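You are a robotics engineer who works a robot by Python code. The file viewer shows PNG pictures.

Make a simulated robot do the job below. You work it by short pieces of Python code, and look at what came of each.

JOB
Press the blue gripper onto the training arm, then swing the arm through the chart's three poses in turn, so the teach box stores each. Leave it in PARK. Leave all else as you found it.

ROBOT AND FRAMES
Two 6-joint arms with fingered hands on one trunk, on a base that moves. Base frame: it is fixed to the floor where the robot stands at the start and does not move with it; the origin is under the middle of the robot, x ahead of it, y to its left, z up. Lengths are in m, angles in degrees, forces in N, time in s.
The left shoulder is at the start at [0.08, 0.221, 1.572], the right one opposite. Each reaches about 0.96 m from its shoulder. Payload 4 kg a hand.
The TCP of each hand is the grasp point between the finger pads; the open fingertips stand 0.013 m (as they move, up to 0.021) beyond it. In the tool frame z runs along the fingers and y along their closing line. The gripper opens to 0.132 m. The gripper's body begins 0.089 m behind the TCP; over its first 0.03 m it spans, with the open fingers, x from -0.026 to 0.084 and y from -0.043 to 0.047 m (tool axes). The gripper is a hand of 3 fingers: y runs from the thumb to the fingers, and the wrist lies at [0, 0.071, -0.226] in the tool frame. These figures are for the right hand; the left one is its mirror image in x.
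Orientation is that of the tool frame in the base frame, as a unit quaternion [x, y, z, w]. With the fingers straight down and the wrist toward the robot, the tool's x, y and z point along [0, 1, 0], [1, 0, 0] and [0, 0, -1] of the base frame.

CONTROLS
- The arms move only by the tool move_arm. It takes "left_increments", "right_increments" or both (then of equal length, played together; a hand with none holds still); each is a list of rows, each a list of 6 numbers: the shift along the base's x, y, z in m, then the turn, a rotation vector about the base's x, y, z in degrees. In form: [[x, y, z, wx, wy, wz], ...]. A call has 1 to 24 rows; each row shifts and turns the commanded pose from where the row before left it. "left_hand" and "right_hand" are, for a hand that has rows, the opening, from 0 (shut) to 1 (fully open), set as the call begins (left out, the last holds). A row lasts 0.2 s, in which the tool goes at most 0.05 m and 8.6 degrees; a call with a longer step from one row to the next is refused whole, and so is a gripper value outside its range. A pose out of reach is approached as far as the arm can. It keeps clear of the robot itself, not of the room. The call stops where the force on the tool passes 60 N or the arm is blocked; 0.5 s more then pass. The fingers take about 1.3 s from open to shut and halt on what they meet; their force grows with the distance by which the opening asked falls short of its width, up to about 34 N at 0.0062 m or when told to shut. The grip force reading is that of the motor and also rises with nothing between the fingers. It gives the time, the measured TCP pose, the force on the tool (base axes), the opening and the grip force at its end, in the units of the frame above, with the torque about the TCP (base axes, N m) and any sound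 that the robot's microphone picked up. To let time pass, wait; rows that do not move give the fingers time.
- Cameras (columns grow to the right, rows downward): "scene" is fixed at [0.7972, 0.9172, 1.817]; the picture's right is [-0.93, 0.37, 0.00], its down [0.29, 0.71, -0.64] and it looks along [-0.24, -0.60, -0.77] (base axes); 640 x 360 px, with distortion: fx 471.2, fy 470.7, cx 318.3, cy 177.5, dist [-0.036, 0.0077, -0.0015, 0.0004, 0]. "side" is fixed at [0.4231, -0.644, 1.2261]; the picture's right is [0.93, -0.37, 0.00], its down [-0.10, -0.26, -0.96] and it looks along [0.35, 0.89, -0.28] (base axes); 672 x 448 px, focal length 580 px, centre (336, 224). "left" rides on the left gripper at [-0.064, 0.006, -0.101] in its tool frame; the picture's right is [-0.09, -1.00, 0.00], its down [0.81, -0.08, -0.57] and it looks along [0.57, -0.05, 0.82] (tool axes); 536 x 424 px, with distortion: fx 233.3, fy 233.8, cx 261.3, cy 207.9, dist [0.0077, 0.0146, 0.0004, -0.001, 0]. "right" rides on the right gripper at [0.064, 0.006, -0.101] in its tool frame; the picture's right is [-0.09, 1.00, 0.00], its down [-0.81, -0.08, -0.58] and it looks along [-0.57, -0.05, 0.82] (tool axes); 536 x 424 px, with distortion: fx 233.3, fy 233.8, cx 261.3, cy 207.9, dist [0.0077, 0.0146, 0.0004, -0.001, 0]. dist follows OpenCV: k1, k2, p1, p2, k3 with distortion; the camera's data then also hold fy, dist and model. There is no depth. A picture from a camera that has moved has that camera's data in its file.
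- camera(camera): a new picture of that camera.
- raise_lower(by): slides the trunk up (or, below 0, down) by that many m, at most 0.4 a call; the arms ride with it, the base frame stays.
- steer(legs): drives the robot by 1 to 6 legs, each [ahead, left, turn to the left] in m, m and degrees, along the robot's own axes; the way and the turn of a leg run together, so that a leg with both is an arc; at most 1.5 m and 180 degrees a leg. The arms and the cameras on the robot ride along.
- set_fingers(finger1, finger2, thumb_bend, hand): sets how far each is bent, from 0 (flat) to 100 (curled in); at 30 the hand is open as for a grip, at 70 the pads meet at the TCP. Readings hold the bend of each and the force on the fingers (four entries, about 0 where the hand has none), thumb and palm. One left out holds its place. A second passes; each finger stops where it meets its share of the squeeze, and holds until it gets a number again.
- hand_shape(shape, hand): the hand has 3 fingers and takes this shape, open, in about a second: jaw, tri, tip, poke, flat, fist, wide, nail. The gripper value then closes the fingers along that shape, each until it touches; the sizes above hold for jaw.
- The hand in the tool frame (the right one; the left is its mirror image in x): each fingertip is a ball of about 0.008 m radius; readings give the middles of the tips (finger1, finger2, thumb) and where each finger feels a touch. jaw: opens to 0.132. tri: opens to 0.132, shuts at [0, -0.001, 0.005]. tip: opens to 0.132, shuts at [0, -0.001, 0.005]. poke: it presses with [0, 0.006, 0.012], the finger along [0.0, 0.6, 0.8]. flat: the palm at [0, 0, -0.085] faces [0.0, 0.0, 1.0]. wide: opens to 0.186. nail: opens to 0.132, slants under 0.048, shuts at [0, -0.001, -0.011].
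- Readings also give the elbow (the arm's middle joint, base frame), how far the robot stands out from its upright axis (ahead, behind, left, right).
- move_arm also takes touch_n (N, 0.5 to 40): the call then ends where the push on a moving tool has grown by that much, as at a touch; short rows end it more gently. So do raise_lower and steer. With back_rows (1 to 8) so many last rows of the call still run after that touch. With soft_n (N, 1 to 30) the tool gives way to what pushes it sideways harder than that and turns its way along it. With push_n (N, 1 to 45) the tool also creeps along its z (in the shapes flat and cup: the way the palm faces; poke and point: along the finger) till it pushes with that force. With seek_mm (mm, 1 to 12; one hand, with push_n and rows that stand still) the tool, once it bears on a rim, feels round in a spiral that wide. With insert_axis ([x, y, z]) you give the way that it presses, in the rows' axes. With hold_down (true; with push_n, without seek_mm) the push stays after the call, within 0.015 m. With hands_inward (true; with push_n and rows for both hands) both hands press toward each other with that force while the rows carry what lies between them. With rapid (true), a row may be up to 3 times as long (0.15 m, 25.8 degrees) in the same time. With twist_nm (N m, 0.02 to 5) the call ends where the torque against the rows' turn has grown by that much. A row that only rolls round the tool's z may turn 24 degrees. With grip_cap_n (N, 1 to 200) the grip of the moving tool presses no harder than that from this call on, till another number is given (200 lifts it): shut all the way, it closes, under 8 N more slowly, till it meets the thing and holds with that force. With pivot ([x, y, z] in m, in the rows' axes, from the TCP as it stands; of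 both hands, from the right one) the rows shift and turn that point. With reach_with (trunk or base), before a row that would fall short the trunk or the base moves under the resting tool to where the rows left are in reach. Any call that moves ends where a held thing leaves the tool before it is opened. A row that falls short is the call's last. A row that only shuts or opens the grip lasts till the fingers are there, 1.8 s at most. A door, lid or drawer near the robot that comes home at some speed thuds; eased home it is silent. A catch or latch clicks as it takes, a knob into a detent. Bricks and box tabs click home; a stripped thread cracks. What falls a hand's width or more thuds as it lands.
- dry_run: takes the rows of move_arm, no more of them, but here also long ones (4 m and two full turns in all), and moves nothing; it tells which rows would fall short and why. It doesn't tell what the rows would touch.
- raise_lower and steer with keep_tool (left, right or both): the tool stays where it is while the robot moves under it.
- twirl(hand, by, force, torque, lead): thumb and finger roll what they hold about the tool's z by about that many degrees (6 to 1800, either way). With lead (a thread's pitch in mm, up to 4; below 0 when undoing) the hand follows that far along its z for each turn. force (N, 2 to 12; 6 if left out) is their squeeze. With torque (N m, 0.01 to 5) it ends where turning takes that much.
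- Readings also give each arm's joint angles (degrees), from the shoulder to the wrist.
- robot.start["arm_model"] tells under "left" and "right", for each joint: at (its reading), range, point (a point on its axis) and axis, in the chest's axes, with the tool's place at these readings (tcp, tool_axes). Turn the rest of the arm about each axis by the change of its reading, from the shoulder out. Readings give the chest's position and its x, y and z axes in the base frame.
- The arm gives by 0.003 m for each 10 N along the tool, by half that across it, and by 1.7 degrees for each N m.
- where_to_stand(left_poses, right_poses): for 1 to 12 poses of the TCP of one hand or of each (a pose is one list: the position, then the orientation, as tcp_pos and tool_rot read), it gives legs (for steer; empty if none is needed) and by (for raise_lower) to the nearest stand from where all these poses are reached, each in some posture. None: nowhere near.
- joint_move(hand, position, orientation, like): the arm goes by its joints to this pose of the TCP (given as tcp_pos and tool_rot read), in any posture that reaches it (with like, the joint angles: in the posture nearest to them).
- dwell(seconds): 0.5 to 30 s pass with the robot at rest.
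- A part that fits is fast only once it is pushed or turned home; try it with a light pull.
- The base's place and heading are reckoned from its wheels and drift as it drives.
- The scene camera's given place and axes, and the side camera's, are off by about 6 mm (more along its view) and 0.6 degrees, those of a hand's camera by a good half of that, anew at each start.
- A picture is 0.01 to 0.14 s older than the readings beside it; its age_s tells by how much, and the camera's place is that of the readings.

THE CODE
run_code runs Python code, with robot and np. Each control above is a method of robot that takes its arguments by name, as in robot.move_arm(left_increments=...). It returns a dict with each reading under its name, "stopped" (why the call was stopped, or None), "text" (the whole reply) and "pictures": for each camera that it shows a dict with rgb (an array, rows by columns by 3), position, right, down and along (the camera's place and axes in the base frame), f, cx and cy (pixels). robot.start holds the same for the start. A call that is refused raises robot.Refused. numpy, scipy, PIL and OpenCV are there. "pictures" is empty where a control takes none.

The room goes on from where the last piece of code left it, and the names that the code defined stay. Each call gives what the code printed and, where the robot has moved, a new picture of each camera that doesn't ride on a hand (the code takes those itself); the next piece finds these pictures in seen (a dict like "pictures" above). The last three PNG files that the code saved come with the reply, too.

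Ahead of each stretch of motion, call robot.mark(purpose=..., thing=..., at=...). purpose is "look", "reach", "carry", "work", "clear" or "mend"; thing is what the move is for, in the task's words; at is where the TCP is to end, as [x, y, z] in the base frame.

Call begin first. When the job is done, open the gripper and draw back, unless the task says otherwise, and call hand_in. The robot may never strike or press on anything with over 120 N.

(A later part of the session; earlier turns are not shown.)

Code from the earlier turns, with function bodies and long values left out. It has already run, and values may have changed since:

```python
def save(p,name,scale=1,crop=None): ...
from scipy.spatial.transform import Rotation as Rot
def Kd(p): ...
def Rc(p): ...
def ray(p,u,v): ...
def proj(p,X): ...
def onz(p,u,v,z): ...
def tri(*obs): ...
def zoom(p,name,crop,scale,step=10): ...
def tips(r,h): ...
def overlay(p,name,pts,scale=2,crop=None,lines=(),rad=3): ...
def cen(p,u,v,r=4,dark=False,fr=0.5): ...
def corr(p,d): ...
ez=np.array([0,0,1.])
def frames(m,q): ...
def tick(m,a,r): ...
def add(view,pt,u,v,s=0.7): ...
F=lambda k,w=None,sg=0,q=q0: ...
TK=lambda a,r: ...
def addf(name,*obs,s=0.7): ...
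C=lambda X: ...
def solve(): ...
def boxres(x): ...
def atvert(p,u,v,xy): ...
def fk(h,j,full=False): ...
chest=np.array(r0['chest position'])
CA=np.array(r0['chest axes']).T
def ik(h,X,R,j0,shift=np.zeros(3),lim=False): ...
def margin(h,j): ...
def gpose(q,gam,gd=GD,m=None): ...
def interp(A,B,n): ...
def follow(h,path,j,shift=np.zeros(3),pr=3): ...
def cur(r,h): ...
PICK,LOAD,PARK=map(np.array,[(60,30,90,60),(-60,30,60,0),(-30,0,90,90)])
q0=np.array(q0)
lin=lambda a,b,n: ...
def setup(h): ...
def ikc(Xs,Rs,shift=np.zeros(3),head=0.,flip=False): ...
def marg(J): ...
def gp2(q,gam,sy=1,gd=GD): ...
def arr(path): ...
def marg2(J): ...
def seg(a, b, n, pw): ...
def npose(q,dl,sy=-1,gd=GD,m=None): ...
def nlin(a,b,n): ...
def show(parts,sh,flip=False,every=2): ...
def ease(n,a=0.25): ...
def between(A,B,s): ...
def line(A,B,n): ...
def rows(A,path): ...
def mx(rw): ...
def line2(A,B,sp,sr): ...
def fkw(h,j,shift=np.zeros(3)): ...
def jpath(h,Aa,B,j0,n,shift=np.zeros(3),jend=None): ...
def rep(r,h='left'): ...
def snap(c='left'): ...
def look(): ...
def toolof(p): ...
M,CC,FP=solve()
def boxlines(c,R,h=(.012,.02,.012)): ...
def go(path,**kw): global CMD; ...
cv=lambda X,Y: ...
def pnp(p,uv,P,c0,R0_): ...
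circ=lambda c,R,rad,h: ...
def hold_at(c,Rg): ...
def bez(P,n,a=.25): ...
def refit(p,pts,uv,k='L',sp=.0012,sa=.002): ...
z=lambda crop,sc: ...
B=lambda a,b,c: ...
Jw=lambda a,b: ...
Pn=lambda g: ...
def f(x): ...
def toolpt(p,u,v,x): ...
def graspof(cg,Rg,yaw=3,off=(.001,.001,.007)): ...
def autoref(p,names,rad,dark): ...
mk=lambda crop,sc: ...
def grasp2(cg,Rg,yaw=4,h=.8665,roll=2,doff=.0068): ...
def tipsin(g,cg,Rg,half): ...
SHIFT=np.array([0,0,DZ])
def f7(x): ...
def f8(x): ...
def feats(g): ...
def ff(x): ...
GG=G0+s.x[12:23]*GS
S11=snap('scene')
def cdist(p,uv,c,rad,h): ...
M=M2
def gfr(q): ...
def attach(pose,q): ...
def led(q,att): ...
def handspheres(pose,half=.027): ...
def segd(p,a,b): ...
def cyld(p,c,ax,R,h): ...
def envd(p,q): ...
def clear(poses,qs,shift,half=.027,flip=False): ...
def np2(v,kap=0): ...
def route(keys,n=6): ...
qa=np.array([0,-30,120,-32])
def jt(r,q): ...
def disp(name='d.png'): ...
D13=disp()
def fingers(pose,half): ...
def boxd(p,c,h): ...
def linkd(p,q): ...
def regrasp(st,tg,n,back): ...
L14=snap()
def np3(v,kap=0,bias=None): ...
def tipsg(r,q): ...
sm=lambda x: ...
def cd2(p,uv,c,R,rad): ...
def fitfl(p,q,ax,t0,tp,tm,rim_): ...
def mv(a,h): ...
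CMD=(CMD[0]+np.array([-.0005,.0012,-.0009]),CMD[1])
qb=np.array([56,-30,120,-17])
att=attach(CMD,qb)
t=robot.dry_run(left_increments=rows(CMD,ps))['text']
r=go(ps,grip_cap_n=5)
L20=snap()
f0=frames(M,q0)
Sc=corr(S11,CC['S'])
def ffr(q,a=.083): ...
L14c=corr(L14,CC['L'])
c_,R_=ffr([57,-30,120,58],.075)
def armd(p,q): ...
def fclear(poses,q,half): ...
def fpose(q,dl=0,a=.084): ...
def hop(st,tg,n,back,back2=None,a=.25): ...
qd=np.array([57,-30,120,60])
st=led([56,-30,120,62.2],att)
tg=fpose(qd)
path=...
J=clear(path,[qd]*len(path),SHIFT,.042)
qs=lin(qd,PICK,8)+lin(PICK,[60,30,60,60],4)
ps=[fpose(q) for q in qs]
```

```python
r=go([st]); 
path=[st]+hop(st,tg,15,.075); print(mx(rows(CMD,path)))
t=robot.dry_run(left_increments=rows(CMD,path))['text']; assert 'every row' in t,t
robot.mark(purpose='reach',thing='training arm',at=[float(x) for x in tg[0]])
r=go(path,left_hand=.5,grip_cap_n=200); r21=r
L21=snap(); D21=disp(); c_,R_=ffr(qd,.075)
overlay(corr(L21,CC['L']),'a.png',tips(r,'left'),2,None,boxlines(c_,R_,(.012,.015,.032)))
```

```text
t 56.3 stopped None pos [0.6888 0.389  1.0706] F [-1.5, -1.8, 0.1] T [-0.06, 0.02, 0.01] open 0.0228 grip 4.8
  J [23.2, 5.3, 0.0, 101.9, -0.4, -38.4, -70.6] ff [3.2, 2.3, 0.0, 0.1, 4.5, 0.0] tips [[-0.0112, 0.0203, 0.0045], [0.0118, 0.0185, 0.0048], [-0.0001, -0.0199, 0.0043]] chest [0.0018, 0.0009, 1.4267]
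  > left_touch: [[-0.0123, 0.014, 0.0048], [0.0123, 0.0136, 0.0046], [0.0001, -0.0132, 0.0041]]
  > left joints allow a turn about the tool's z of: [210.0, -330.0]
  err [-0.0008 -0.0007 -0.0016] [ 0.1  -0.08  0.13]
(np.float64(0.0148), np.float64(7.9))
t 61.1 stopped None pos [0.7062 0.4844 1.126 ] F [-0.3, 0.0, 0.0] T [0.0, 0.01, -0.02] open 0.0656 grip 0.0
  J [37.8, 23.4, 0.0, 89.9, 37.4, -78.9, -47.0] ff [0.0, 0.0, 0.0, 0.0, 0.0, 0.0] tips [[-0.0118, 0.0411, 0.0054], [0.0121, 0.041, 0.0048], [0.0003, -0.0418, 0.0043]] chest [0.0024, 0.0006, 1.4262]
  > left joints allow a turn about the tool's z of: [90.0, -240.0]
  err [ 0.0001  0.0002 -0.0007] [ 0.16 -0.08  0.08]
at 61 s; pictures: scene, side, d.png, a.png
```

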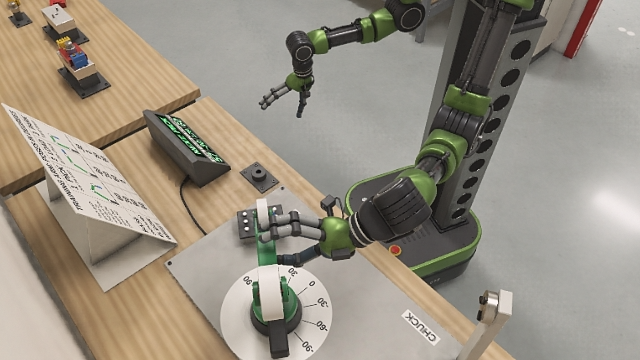

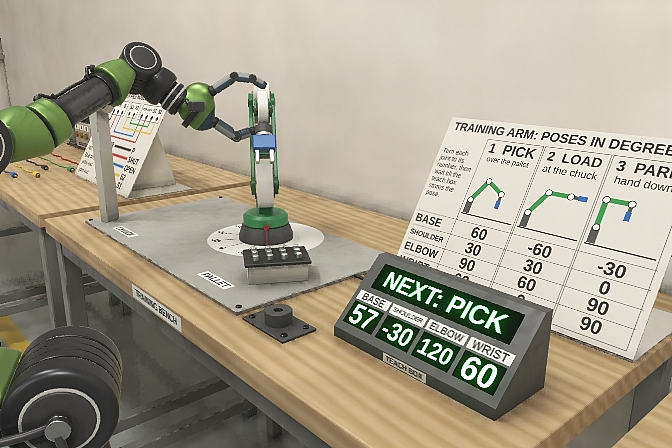

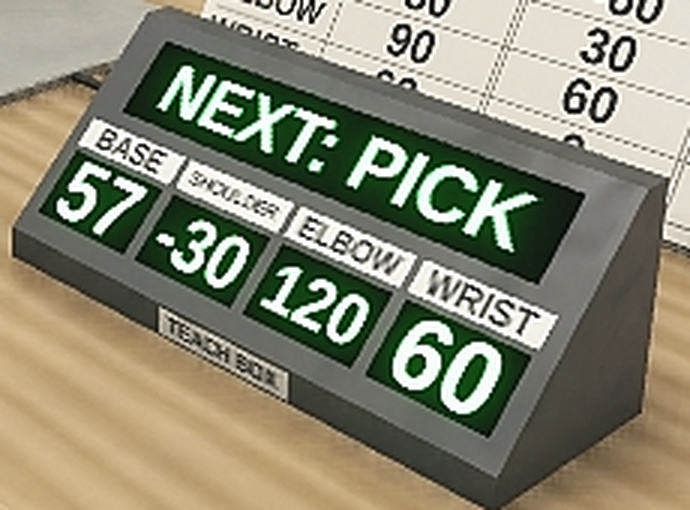

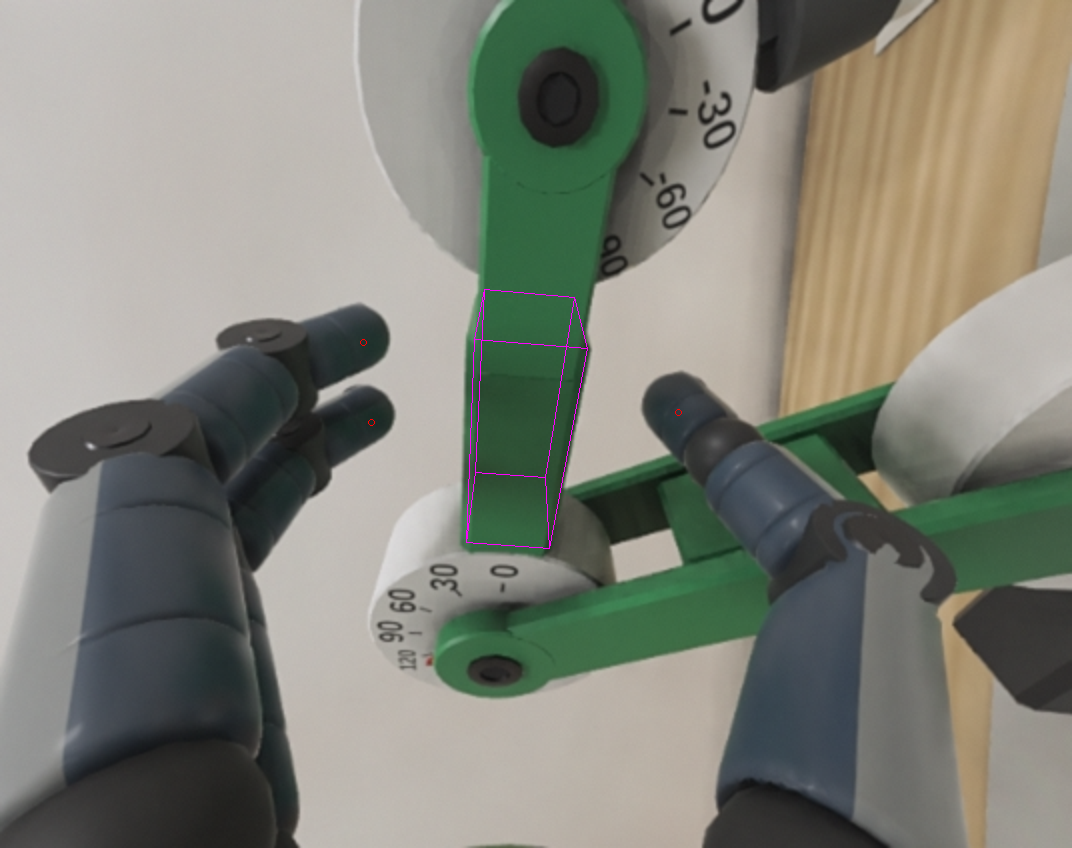

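```python
def tipsf(r,q):
    c,R=ffr(q,0); print('  tips in forearm frame (n,t,along)',((tips(r,'left')-c)@R).round(4).tolist())
r=go([CMD],left_hand=0.0); jt(r,qd); tipsf(r,qd)
qm=qd+(PICK-qd)/3
qs=[qd+(qm-qd)*s for s in ease(8)]; ps=[fpose(q) for q in qs]
robot.mark(purpose='work',thing='training arm',at=[float(x) for x in fpose(PICK)[0]])
r=go(ps,touch_n=35); jt(r,qm); tipsf(r,qm); r22=r
L22=snap(); D22=disp(); save(L22,'a.png',2)
```

```text
t 63.5 stopped None pos [0.708  0.4833 1.1253] F [2.1, -0.8, 0.2] T [0.01, -0.12, -0.01] open 0.0229 grip 34.0
  J [37.8, 23.3, 0.0, 89.8, 37.5, -78.8, -47.0] ff [16.5, 16.4, 0.1, 0.0, 35.0, 0.0] tips [[-0.0122, 0.0193, 0.0047], [0.0116, 0.0184, 0.0054], [0.0009, -0.0187, 0.0029]] chest [0.0038, 0.0017, 1.4264]
  > left_touch: [[-0.0124, 0.0149, 0.0047], [0.012, 0.0141, 0.0051], [-0.0005, -0.0129, 0.0027]]
  > left joints allow a turn about the tool's z of: [90.0, -240.0]
  err [ 0.0019 -0.0009 -0.0014] [ 0.15 -0.19 -0.03]
  applied: base 0.02 shoulder -0.08 elbow -0.02 wrist -0.05 F(n,t,d) [ 0.4 -2.2  0. ] M(n,t,d) [ 0.09 -0.04 -0.07]
  tips in forearm frame (n,t,along) [[-0.0179, 0.0022, 0.0968], [-0.0171, 0.0029, 0.073], [0.0201, 0.0005, 0.0835]]
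t 66.4 stopped None pos [0.6953 0.4346 1.1308] F [4.1, 11.7, -6.1] T [0.16, -0.08, 0.01] open 0.0226 grip 34.1
  J [32.1, 15.8, 0.0, 101.8, 27.9, -74.4, -45.4] ff [15.2, 15.3, 0.0, 0.0, 38.2, 0.0] tips [[-0.0118, 0.0177, 0.005], [0.0129, 0.0177, 0.0051], [0.0001, -0.0183, 0.0044]] chest [0.0053, 0.0041, 1.4269]
  > left_touch: [[-0.0112, 0.0126, 0.0041], [0.012, 0.0129, 0.0055], [0.0005, -0.0143, 0.0032]]
  > left joints allow a turn about the tool's z of: [100.0, -260.0]
  err [ 0.0016  0.0066 -0.0027] [ 0.02 -0.13  0.58]
  applied: base -0.02 shoulder 1.52 elbow -0.85 wrist 0.37 F(n,t,d) [-13.7  -1.5  -1.5] M(n,t,d) [ 0.04 -0.17 -0.01]
  tips in forearm frame (n,t,along) [[-0.0139, 0.0007, 0.0896], [-0.0139, 0.0006, 0.0649], [0.0221, 0.0, 0.0777]]
at 66 s; pictures: scene, side, d.png, a.png
```

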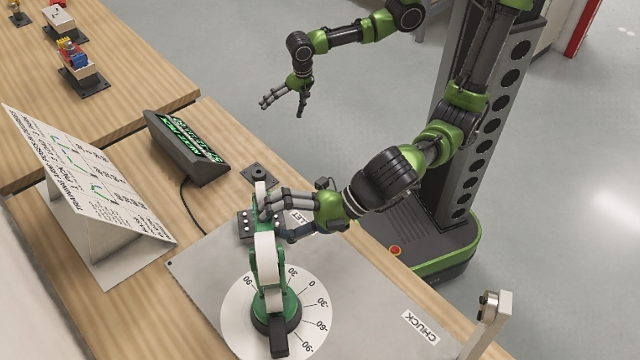

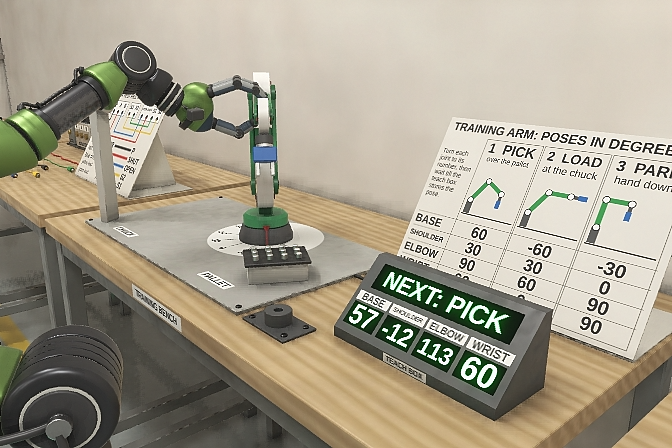

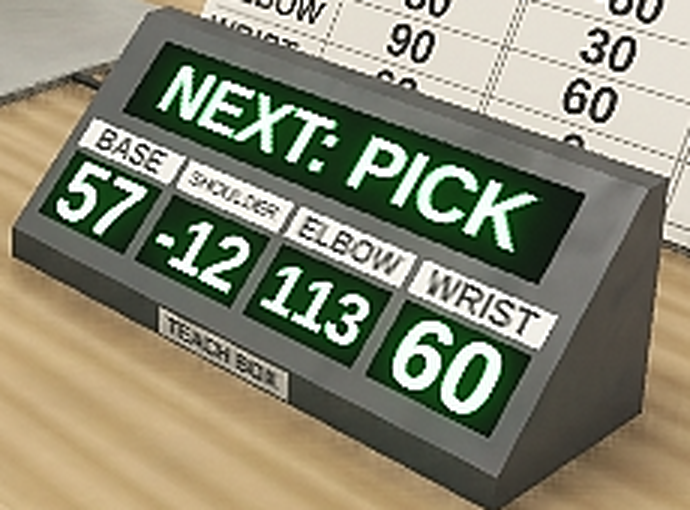

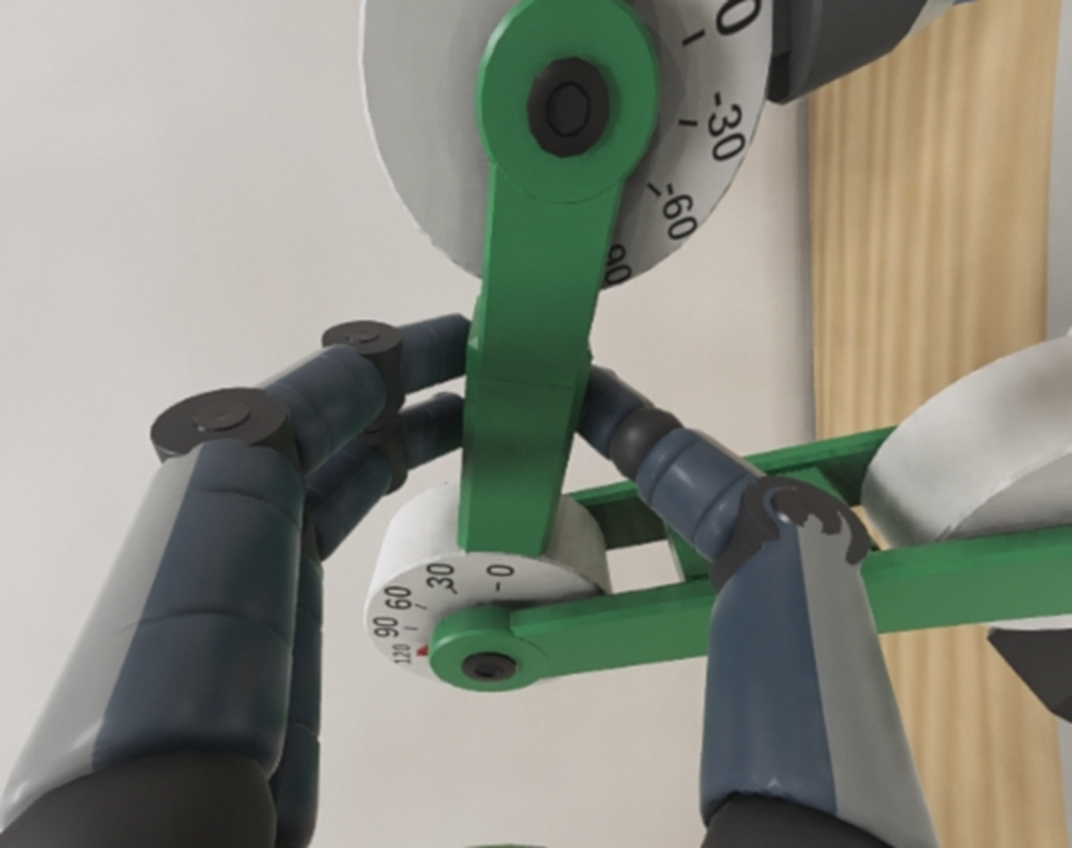

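```python
qe=np.array([60.3,31.8,87.5,60])
qs=[qm+(qe-qm)*s for s in ease(14)]; ps=[fpose(q) for q in qs]
r=go(ps); jt(r,PICK); tipsf(r,PICK); r23=r
D23=disp()
```

```text
t 69.5 stopped None pos [0.6758 0.3183 1.0812] F [1.2, 12.0, -0.2] T [0.22, -0.07, -0.03] open 0.0227 grip 33.8
  J [15.1, 1.2, 0.0, 110.3, 2.0, -55.1, -39.0] ff [15.5, 16.3, 0.0, 0.0, 37.9, 0.1] tips [[-0.0118, 0.0177, 0.005], [0.0129, 0.0177, 0.0051], [0.0001, -0.0183, 0.0044]] chest [0.0027, 0.0024, 1.4268]
  > left_touch: [[-0.0109, 0.0133, 0.0047], [0.012, 0.0132, 0.0048], [-0.0007, -0.0137, 0.0035]]
  > left joints allow a turn about the tool's z of: [70.0, -220.0]
  err [ 0.0004  0.0057 -0.0015] [ 0.37 -0.36  0.65]
  applied: base 0.24 shoulder 1.07 elbow -0.79 wrist 0.14 F(n,t,d) [-12.    1.   -0.2] M(n,t,d) [ 0.03 -0.23 -0.03]
  tips in forearm frame (n,t,along) [[-0.0146, 0.001, 0.0971], [-0.0144, 0.0007, 0.0724], [0.0215, 0.0001, 0.0854]]
at 70 s; pictures: scene, side, d.png
```

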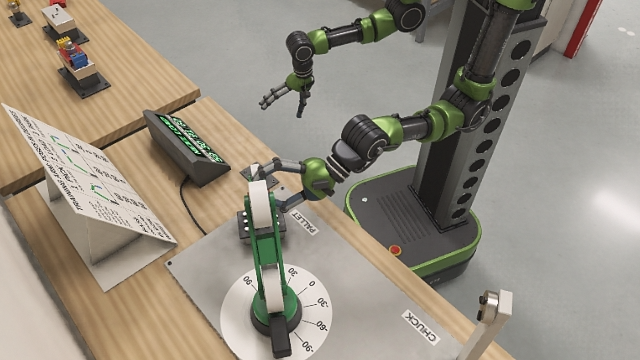

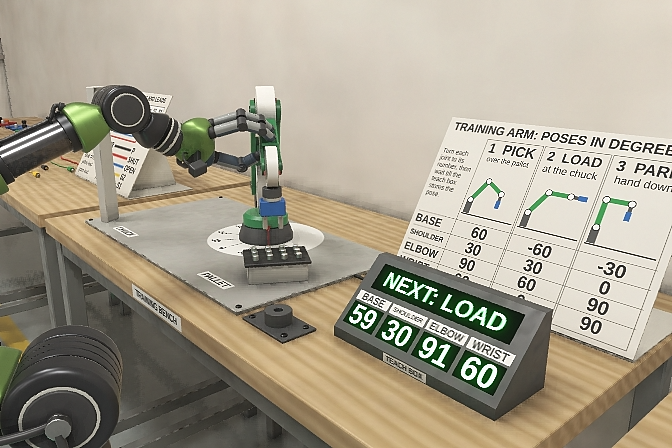

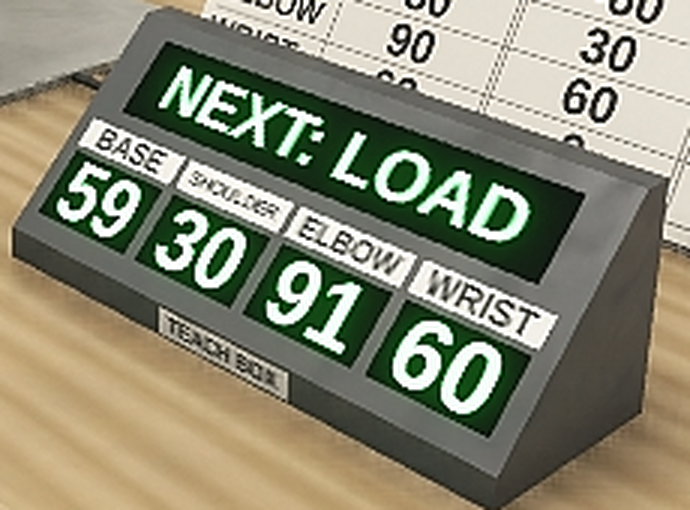

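```python
qf=np.array([59,30.8,56.6,60])
qs=[qe+(qf-qe)*s for s in ease(9)]; ps=[fpose(q) for q in qs]
robot.mark(purpose='work',thing='training arm',at=[float(x) for x in ps[-1][0]])
r=go(ps); jt(r,[59,30,60,60]); tipsf(r,[59,30,60,60]); r24=r
D24=disp()
```

```text
t 71.8 stopped None pos [0.6727 0.3072 1.1262] F [1.7, -1.0, -7.6] T [0.24, -0.02, -0.01] open 0.0228 grip 33.9
  J [19.7, 6.0, 0.0, 114.5, 25.0, -76.5, -25.6] ff [14.6, 15.8, 0.0, 0.0, 37.7, 0.0] tips [[-0.0124, 0.0172, 0.0043], [0.0129, 0.0177, 0.0051], [0.0, -0.0198, 0.0039]] chest [0.0034, 0.001, 1.427]
  > left_touch: [[-0.0117, 0.0115, 0.0044], [0.0123, 0.0135, 0.0045], [0.0007, -0.0137, 0.0036]]
  > left joints allow a turn about the tool's z of: [110.0, -200.0]
  err [ 0.0026  0.0016 -0.003 ] [ 0.52 -0.07  0.44]
  applied: base -0.32 shoulder -1.66 elbow -0.88 wrist 0.26 F(n,t,d) [-3.2 -1.9 -6.9] M(n,t,d) [-0.03 -0.24  0.01]
  tips in forearm frame (n,t,along) [[-0.0171, 0.0021, 0.0957], [-0.0167, 0.0028, 0.0704], [0.0203, 0.0016, 0.0847]]
at 72 s; pictures: scene, side, d.png
```

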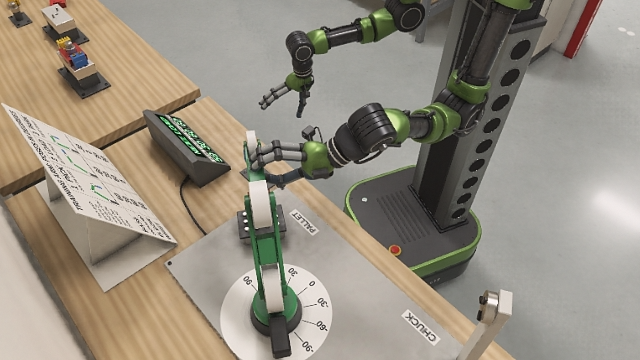

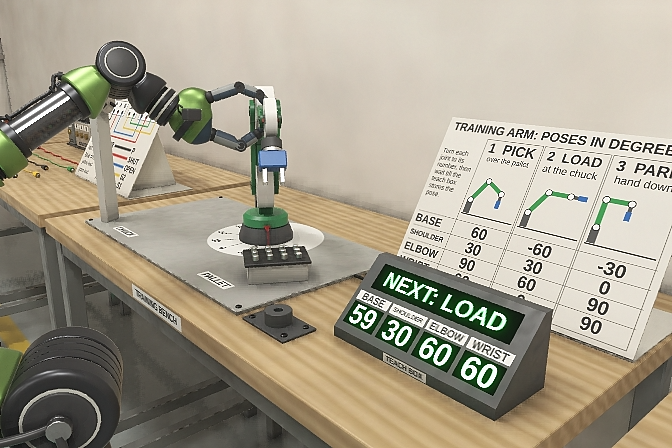

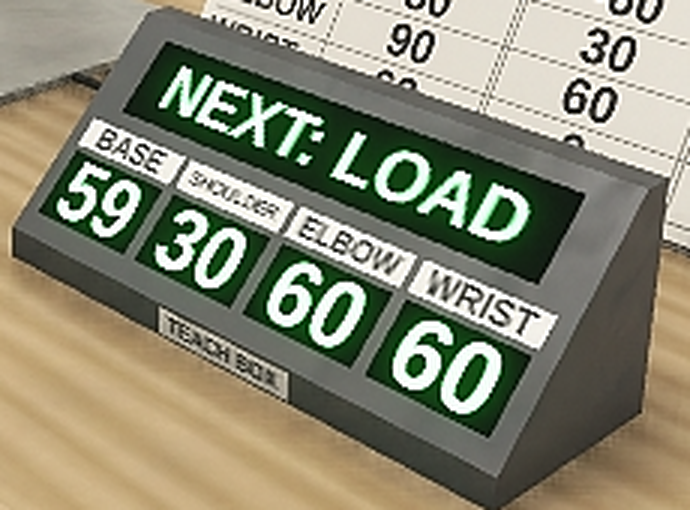

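```python
qg=np.array([59,30,60,60])
def np4(v,toff=0,bias=-.0015):
    X,R=np3(v,0,bias); return X+toff*frames(M,v[:4])['t'],R
tg=np4(list(qg)+[12],.002); st=CMD
path=[st]+hop(st,tg,15,.07); print(fclear(path,qg,.042),mx(rows(st,path)))
J=clear(path,[qg]*len(path),SHIFT,.042); print(J.round()[::3])
t=robot.dry_run(left_increments=rows(CMD,path))['text']; assert 'every row' in t,t
assert fclear(path,qg,.042).min()>.008
robot.mark(purpose='reach',thing='training arm',at=[float(x) for x in tg[0]])
r=go(path,left_hand=.5); r25=r; tipsg(r,qg)
L25=snap(); D25=disp()
overlay(corr(L25,CC['L']),'a.png',tips(r,'left'),3,(110,60,430,380),boxlines(*gfr(qg),GG[:3]))
```

```text
[0.019 0.019 0.02  0.022 0.019 0.021 0.021 0.023 0.025 0.024 0.019 0.017
 0.018 0.018 0.018 0.018] (np.float64(0.0149), np.float64(8.1))
clear [('fore', 0.041, 0, 6), ('edrum', 0.042, 0, 8), ('wdrum', 0.046, 0, 6), ('upper', 0.062, 0, 8), ('pallet', 0.095, 15, 3)]
[[ 20.   6.   0. 115.  26. -78. -25.]
 [ 20.   2.   0. 119.  24. -77. -27.]
 [ 14.  -8.   0. 124.   8. -63. -30.]
 [  1. -13.   0. 120. -26. -45. -17.]
 [ -8. -10.  -0. 109. -59. -42.   3.]
 [ -9.  -7.  -0. 106. -63. -42.   4.]]
t 78.3 stopped None pos [0.655  0.2092 1.0675] F [0.4, 0.0, -0.2] T [-0.01, 0.02, 0.0] open 0.0654 grip 0.1
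  J [-8.5, -5.8, 0.0, 104.1, -64.5, -41.8, 5.8] ff [0.0, 0.1, 0.0, 0.0, 0.0, 0.0] tips [[-0.012, 0.0412, 0.005], [0.0124, 0.041, 0.0049], [0.0, -0.0415, 0.0046]] chest [0.0028, -0.0, 1.4264]
  > left joints allow a turn about the tool's z of: [90.0, -220.0]
  err [ 0.002  -0.0004 -0.001 ] [ 0.1  -0.32  0.03]
  tips in gripper frame (n,t,d) [[-0.0407, 0.007, 0.011], [-0.0405, 0.0017, -0.0128], [0.042, 0.0043, -0.0008]]
at 78 s; pictures: scene, side, d.png, a.png
```

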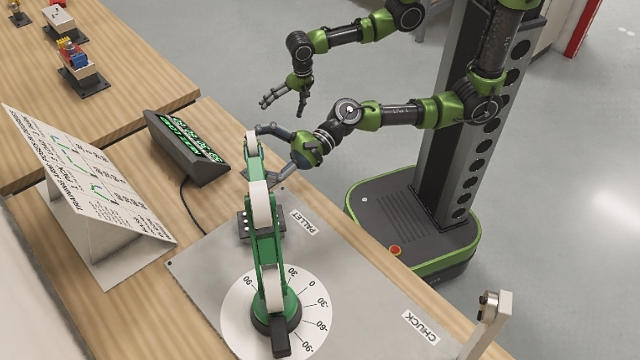

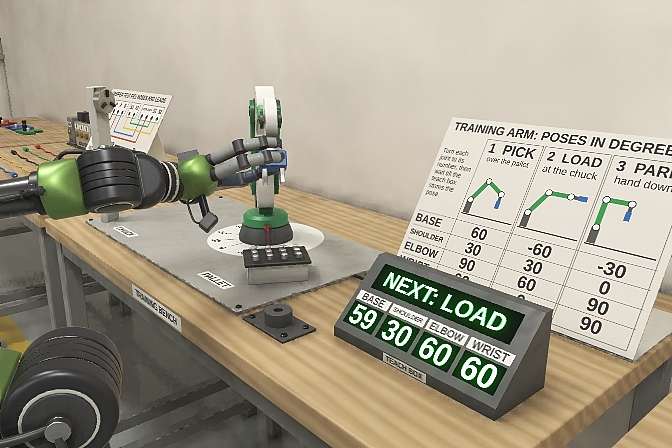

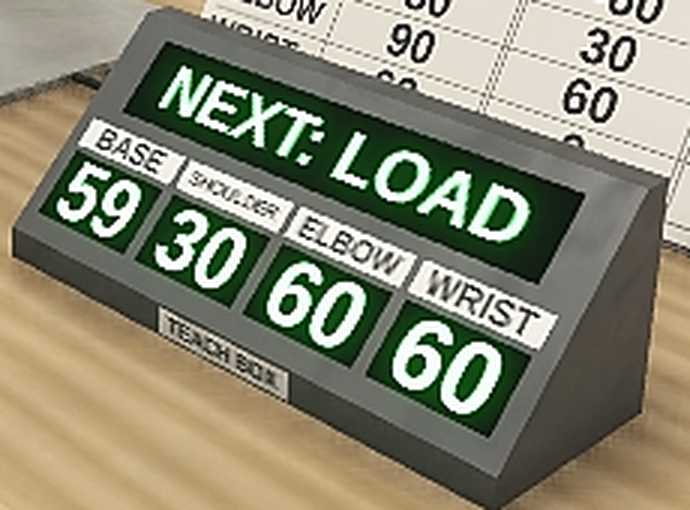

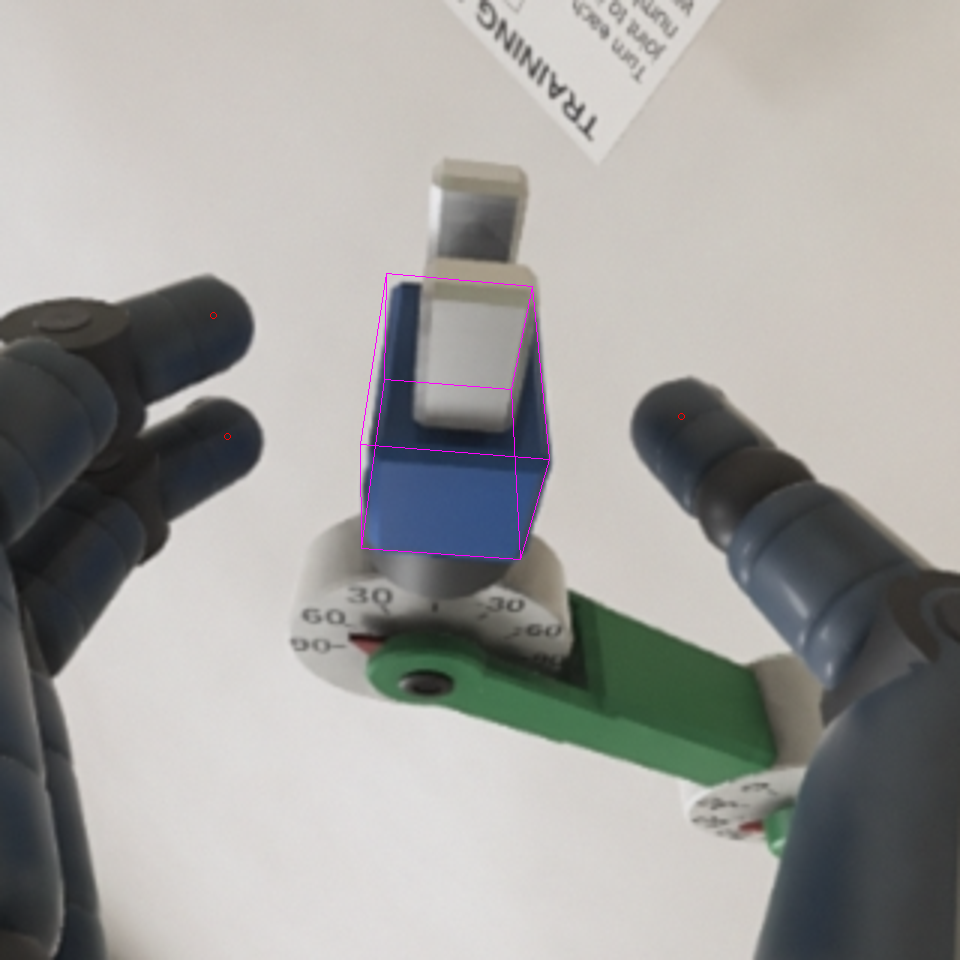

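```python
from scipy.interpolate import PchipInterpolator
tk=[0,.22,.45,.7,1]
K_=np.array([[59,30,60,60,12,.002,-.0015],[50,30,60,-1.5,35,.002,-.002],[25,30,60,-1.5,95,.001,-.0025],[-12,30,60,-1,138,0,-.003],[-61,30,60,-.5,180,0,-.003]])
sp=PchipInterpolator(tk,K_)
def lp(t): v=sp(t); return np4(v[:5],v[5],v[6])
def timed(f,t0,t1,n,a=.2):
    ts=np.linspace(t0,t1,200); P_=[f(t) for t in ts]
    d=np.array([max(np.linalg.norm(b[0]-a_[0])/.025,np.degrees(Rot.from_matrix(b[1]@a_[1].T).magnitude())/6) for a_,b in zip(P_,P_[1:])]); l=np.r_[0,np.cumsum(d)]
    return np.interp(ease(n,a)*l[-1],l,ts)
t1=timed(lp,0,.45,20); t2=timed(lp,.45,1,22)
p1=[lp(t) for t in t1]; p2=[lp(t) for t in t2]
J=clear(p1+p2,[sp(t)[:4] for t in np.r_[t1,t2]],SHIFT,.02)
for j,t in list(zip(J,np.r_[t1,t2]))[::4]:
    pts=fk('left',j,True)[2]@CA.T+chest+SHIFT; print(sp(t)[[0,3,4]].round(),j.round(),'elbow',pts[3].round(2),'wrist',pts[5].round(2))
print(mx(rows(CMD,p1)),mx(rows(p1[-1],p2)))
print(robot.dry_run(left_increments=rows(CMD,(p1+p2)[1::2]))['text'])
```

```text
clear [('wdrum', 0.039, 41, 9), ('chuck', 0.041, 41, 8), ('post', 0.052, 41, 8), ('fore', 0.055, 41, 9), ('pallet', 0.098, 0, 3)]
[59. 58. 12.] [ -9.  -7.  -0. 106. -62. -43.   4.] elbow [0.07 0.22 1.05] wrist [0.41 0.17 1.07]
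[58. 40. 14.] [-12.  -7.  -0. 112. -45. -52.   5.] elbow [0.07 0.22 1.05] wrist [0.41 0.15 1.1 ]
[56. 16. 21.] [-14.  -6.  -0. 120. -28. -65.  13.] elbow [0.08 0.22 1.05] wrist [0.39 0.14 1.16]
[47. -2. 42.] [-19.  -6.  -0. 129. -27. -82.  32.] elbow [0.08 0.22 1.05] wrist [0.37 0.12 1.21]
[32. -2. 82.] [-27.  -6.  -0. 130. -45. -99.  53.] elbow [0.07 0.22 1.05] wrist [0.35 0.08 1.21]
[24. -1. 97.] [ -27.   -8.   -0.  132.  -48. -103.   57.] elbow [0.06 0.23 1.05] wrist [0.34 0.09 1.21]
[ 10.  -1. 115.] [ -20.  -16.   -0.  138.  -48. -101.   56.] elbow [0.02 0.24 1.06] wrist [0.31 0.14 1.21]
[ -9.  -1. 135.] [  2. -24.   0. 144. -38. -86.  44.] elbow [-0.04  0.22  1.07] wrist [0.27 0.23 1.2 ]
[-27.  -1. 153.] [ 30. -20.   0. 141. -20. -75.  22.] elbow [-0.    0.17  1.06] wrist [0.27 0.33 1.2 ]
[-46.  -1. 169.] [ 45.  -8.   0. 130.  -6. -73.   6.] elbow [0.07 0.21 1.05] wrist [0.29 0.43 1.2 ]
[-60.  -1. 179.] [ 49.   3.   0. 119.  -0. -72.  -0.] elbow [0.12 0.26 1.05] wrist [0.32 0.5  1.2 ]
(np.float64(0.0216), np.float64(6.1)) (np.float64(0.025), np.float64(1.3))
left hand would fall short: row 16 (row 16: the arm would meet the robot's body; short by 0.02 m and 0.0 degrees; another posture of the arm reaches the last pose; with reach_with the robot looks for a place from which the rows are in reach)
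left fingertips at the last pose, as now bent (base frame): [[0.491, 0.672, 1.167], [0.473, 0.688, 1.167], [0.481, 0.679, 1.084]]
at 78 s; pictures: scene, side
```

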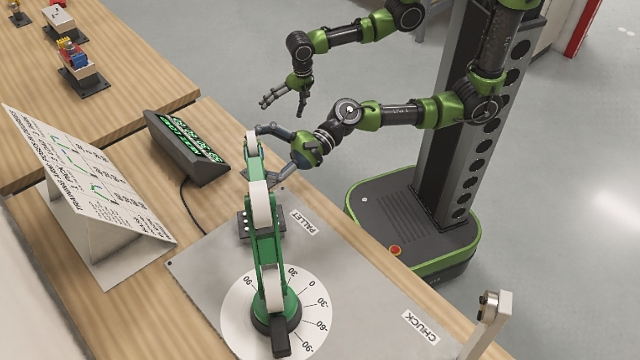

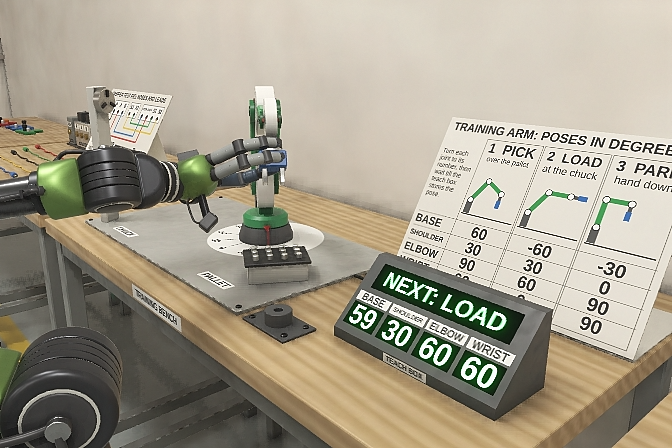

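```python
tk=[0,.22,.45,.68,.84,1]
K_=np.array([[59,30,60,60,12,.002,-.0015],[50,30,60,-1.5,35,.002,-.002],[25,30,60,-1.5,100,.001,-.0025],[-10,30,60,-1,152,0,-.003],[-35,30,60,-1,173,0,-.003],[-61,30,60,-.5,183,0,-.003]])
sp=PchipInterpolator(tk,K_)
t1=timed(lp,0,.45,20); t2=timed(lp,.45,1,22)
p1=[lp(t) for t in t1]; p2=[lp(t) for t in t2]
J=clear(p1+p2,[sp(t)[:4] for t in np.r_[t1,t2]],SHIFT,.02)
for j,t in list(zip(J,np.r_[t1,t2]))[16::3]:
    pts=fk('left',j,True)[2]@CA.T+chest+SHIFT; print(sp(t)[[0,3,4]].round(),j.round(),'elbow',pts[3].round(2),'wrist',pts[5].round(2))
print(mx(rows(CMD,p1)),mx(rows(p1[-1],p2)))
print(robot.dry_run(left_increments=rows(CMD,(p1+p2)[1::2]))['text'])
```

```text
clear [('wdrum', 0.037, 39, 9), ('chuck', 0.044, 41, 8), ('fore', 0.053, 41, 9), ('post', 0.054, 41, 8), ('pallet', 0.098, 0, 3)]
[32. -2. 85.] [ -28.   -5.   -0.  128.  -47. -101.   55.] elbow [0.08 0.22 1.05] wrist [0.36 0.07 1.21]
[ 25.  -2. 100.] [ -28.   -5.   -0.  128.  -51. -107.   59.] elbow [0.08 0.22 1.05] wrist [0.35 0.08 1.21]
[ 19.  -1. 112.] [ -26.   -6.   -0.  130.  -52. -109.   61.] elbow [0.07 0.22 1.05] wrist [0.35 0.09 1.21]
[  5.  -1. 133.] [ -18.  -11.   -0.  133.  -52. -108.   61.] elbow [0.05 0.23 1.05] wrist [0.34 0.13 1.2 ]
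[ -9.  -1. 150.] [  -5.  -14.   -0.  136.  -49. -101.   56.] elbow [0.02 0.22 1.05] wrist [0.33 0.2  1.2 ]
[-23.  -1. 164.] [ 12. -15.   0. 136. -41. -91.  46.] elbow [0.02 0.21 1.05] wrist [0.33 0.27 1.2 ]
[-37.  -1. 174.] [ 29. -11.   0. 133. -29. -81.  31.] elbow [0.05 0.2  1.05] wrist [0.32 0.35 1.2 ]
[-51.  -1. 180.] [ 41.  -3.   0. 125. -15. -74.  15.] elbow [0.09 0.23 1.05] wrist [0.32 0.44 1.2 ]
[-60.  -1. 183.] [ 47.   3.   0. 118.  -5. -72.   5.] elbow [0.12 0.26 1.05] wrist [0.33 0.49 1.2 ]
(np.float64(0.0196), np.float64(6.4)) (np.float64(0.025), np.float64(2.9))
every row is in reach
left fingertips at the last pose, as now bent (base frame): [[0.491, 0.672, 1.167], [0.473, 0.687, 1.167], [0.481, 0.679, 1.084]]
at 78 s; pictures: scene, side
```

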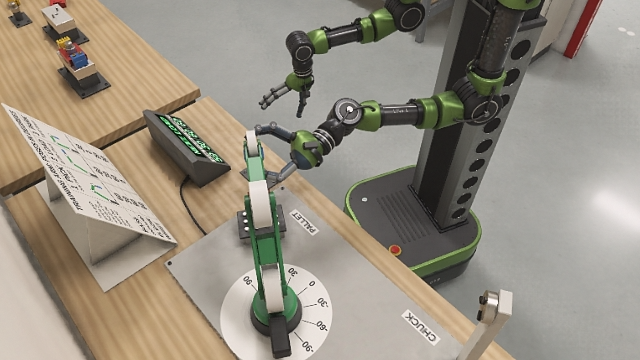

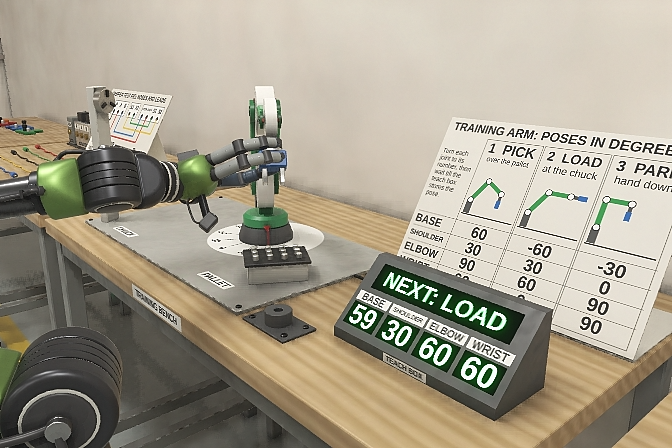

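```python
r=go([CMD],left_hand=.05,grip_cap_n=8); jt(r,qg); tipsg(r,qg)
assert r['left_finger_force']>4
robot.mark(purpose='work',thing='training arm',at=[float(x) for x in p2[-1][0]])
r=go(p1,grip_cap_n=6); qh=np.array([25,30,60,0]); jt(r,qh); tipsg(r,qh); r26=r
L26=snap(); D26=disp()
overlay(corr(L26,CC['L']),'a.png',tips(r,'left'),3,(110,60,430,330),boxlines(*gfr(qh),GG[:3]))
```

```text
t 79.8 stopped None pos [0.6545 0.2106 1.0678] F [2.5, 1.5, 0.2] T [0.03, 0.0, -0.02] open 0.025 grip 7.9
  J [-8.5, -5.8, 0.0, 104.0, -64.5, -41.7, 5.8] ff [2.5, 3.3, 0.1, 0.0, 7.0, 0.0] tips [[-0.0122, 0.0204, 0.0049], [0.0117, 0.0198, 0.0043], [-0.0006, -0.0199, 0.0037]] chest [0.0032, 0.0003, 1.4264]
  > left_touch: [[-0.0115, 0.0125, 0.0047], [0.012, 0.015, 0.0034], [-0.0005, -0.014, 0.0046]]
  > left joints allow a turn about the tool's z of: [90.0, -220.0]
  err [ 0.0015  0.001  -0.0007] [ 0.17 -0.31  0.12]
  applied: base -0.56 shoulder 0.22 elbow -0.11 wrist -0.14 F(n,t,d) [-1.6 -2.2  1.2] M(n,t,d) [-0.02 -0.03 -0.01]
  tips in gripper frame (n,t,d) [[-0.0189, 0.0063, 0.0103], [-0.0184, 0.0006, -0.0129], [0.0214, 0.0027, -0.0009]]
t 84.3 stopped None pos [0.491  0.2579 1.1276] F [0.3, -1.6, -2.1] T [0.0, -0.01, -0.01] open 0.0256 grip 6.1
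  J [-27.4, -4.1, 0.0, 127.2, -50.8, -106.5, 59.7] ff [2.0, 2.0, 0.1, 0.0, 6.2, 0.0] tips [[-0.0122, 0.0192, 0.0042], [0.0122, 0.0189, 0.0053], [-0.0006, -0.0194, 0.0027]] chest [0.0028, -0.0005, 1.4264]
  > left_touch: [[-0.0118, 0.0109, 0.0041], [0.0119, 0.0125, 0.0052], [0.0002, -0.0143, 0.0029]]
  > left joints allow a turn about the tool's z of: [10.0, -100.0]
  err [ 0.0009 -0.0005 -0.0009] [-0.01  0.13  0.6 ]
  applied: base -0.4 shoulder -0.8 elbow -0.47 wrist -0.15 F(n,t,d) [-2.1 -1.3 -0.9] M(n,t,d) [-0.01 -0.01 -0.01]
  tips in gripper frame (n,t,d) [[-0.0199, 0.014, -0.0053], [-0.0197, -0.0101, -0.0019], [0.0186, 0.0029, -0.0006]]
at 84 s; pictures: scene, side, d.png, a.png
```

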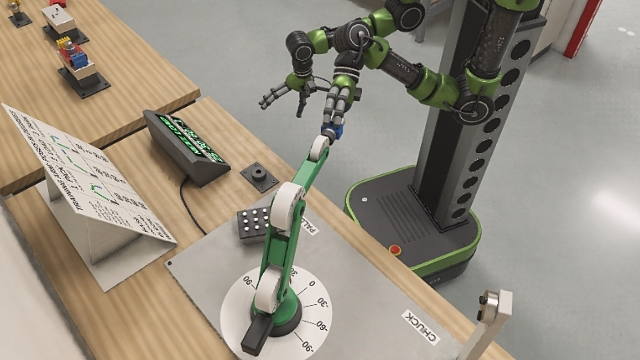

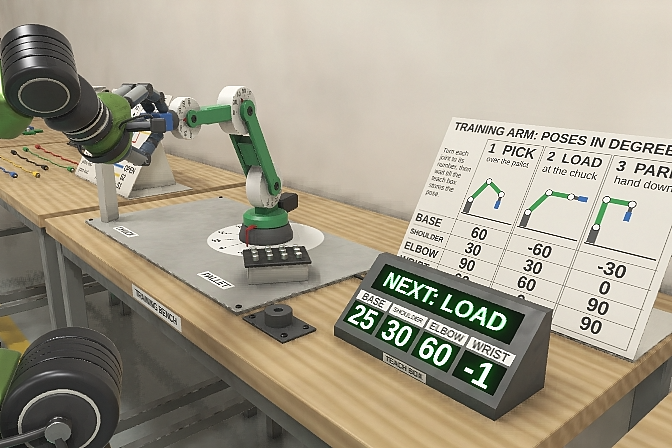

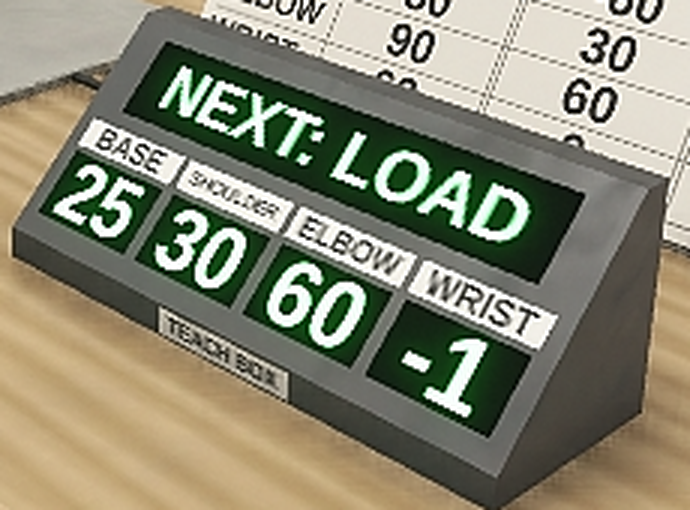

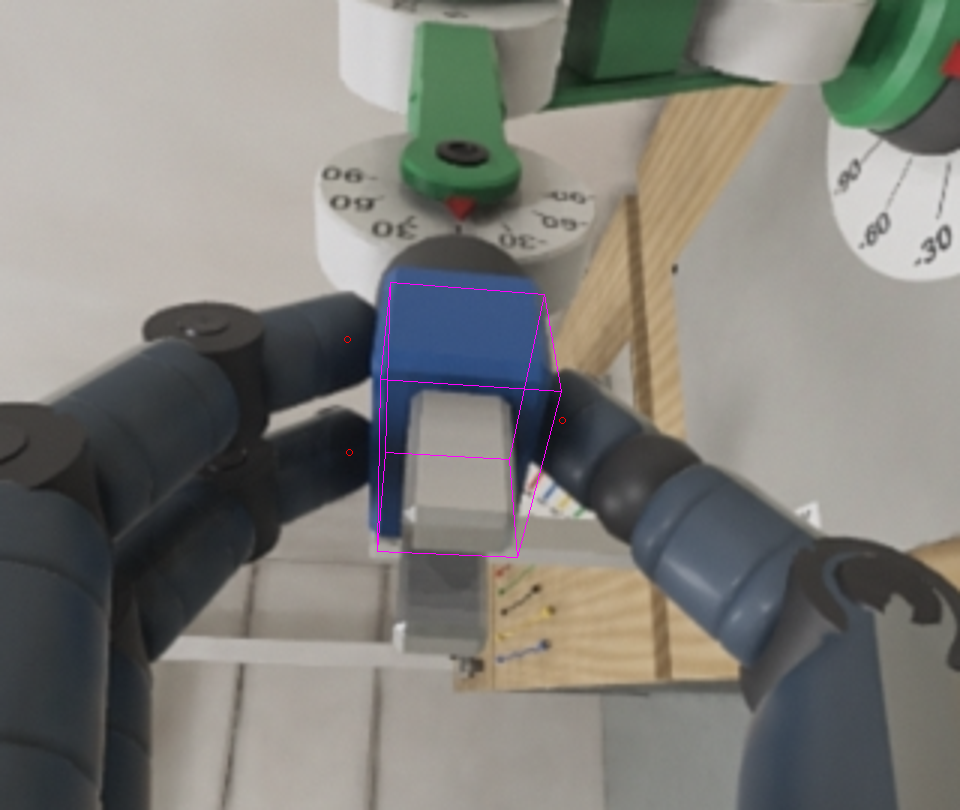

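```python
K_[3:,3]=[0,.3,.3]; K_[5,0]=-60.4; sp=PchipInterpolator(tk,K_)
t2=timed(lp,.45,1,22); p2=[lp(t) for t in t2]
r=go(p2); jt(r,LOAD); tipsg(r,LOAD); r27=r
L27=snap(); D27=disp()
overlay(corr(L27,CC['L']),'a.png',tips(r,'left'),2,None,boxlines(*gfr(LOAD),GG[:3]))
```

```text
t 89.1 stopped None pos [0.476  0.6741 1.1249] F [-1.2, 0.2, -1.7] T [-0.05, -0.02, 0.01] open 0.0239 grip 5.9
  J [46.6, 3.8, 0.0, 116.9, -4.8, -70.9, 5.8] ff [3.1, 1.5, 0.0, 0.0, 6.0, 0.1] tips [[-0.0115, 0.0193, 0.0047], [0.0122, 0.0189, 0.0053], [-0.0003, -0.0203, 0.0043]] chest [0.001, 0.0013, 1.427]
  > left_touch: [[-0.014, 0.015, 0.0045], [0.0107, 0.0124, 0.0054], [-0.0002, -0.0131, 0.0038]]
  > left joints allow a turn about the tool's z of: [170.0, -160.0]
  err [ 0.0005  0.0014 -0.0015] [-0.19  0.1   0.54]
  applied: base -0.2 shoulder -0.73 elbow -0.41 wrist -0.16 F(n,t,d) [-1.7 -0.6 -1. ] M(n,t,d) [ 0.01 -0.05 -0.03]
  tips in gripper frame (n,t,d) [[-0.0175, -0.0044, -0.0139], [-0.017, -0.0037, 0.0098], [0.0221, -0.0033, -0.0029]]
at 89 s; pictures: scene, side, d.png, a.png
```

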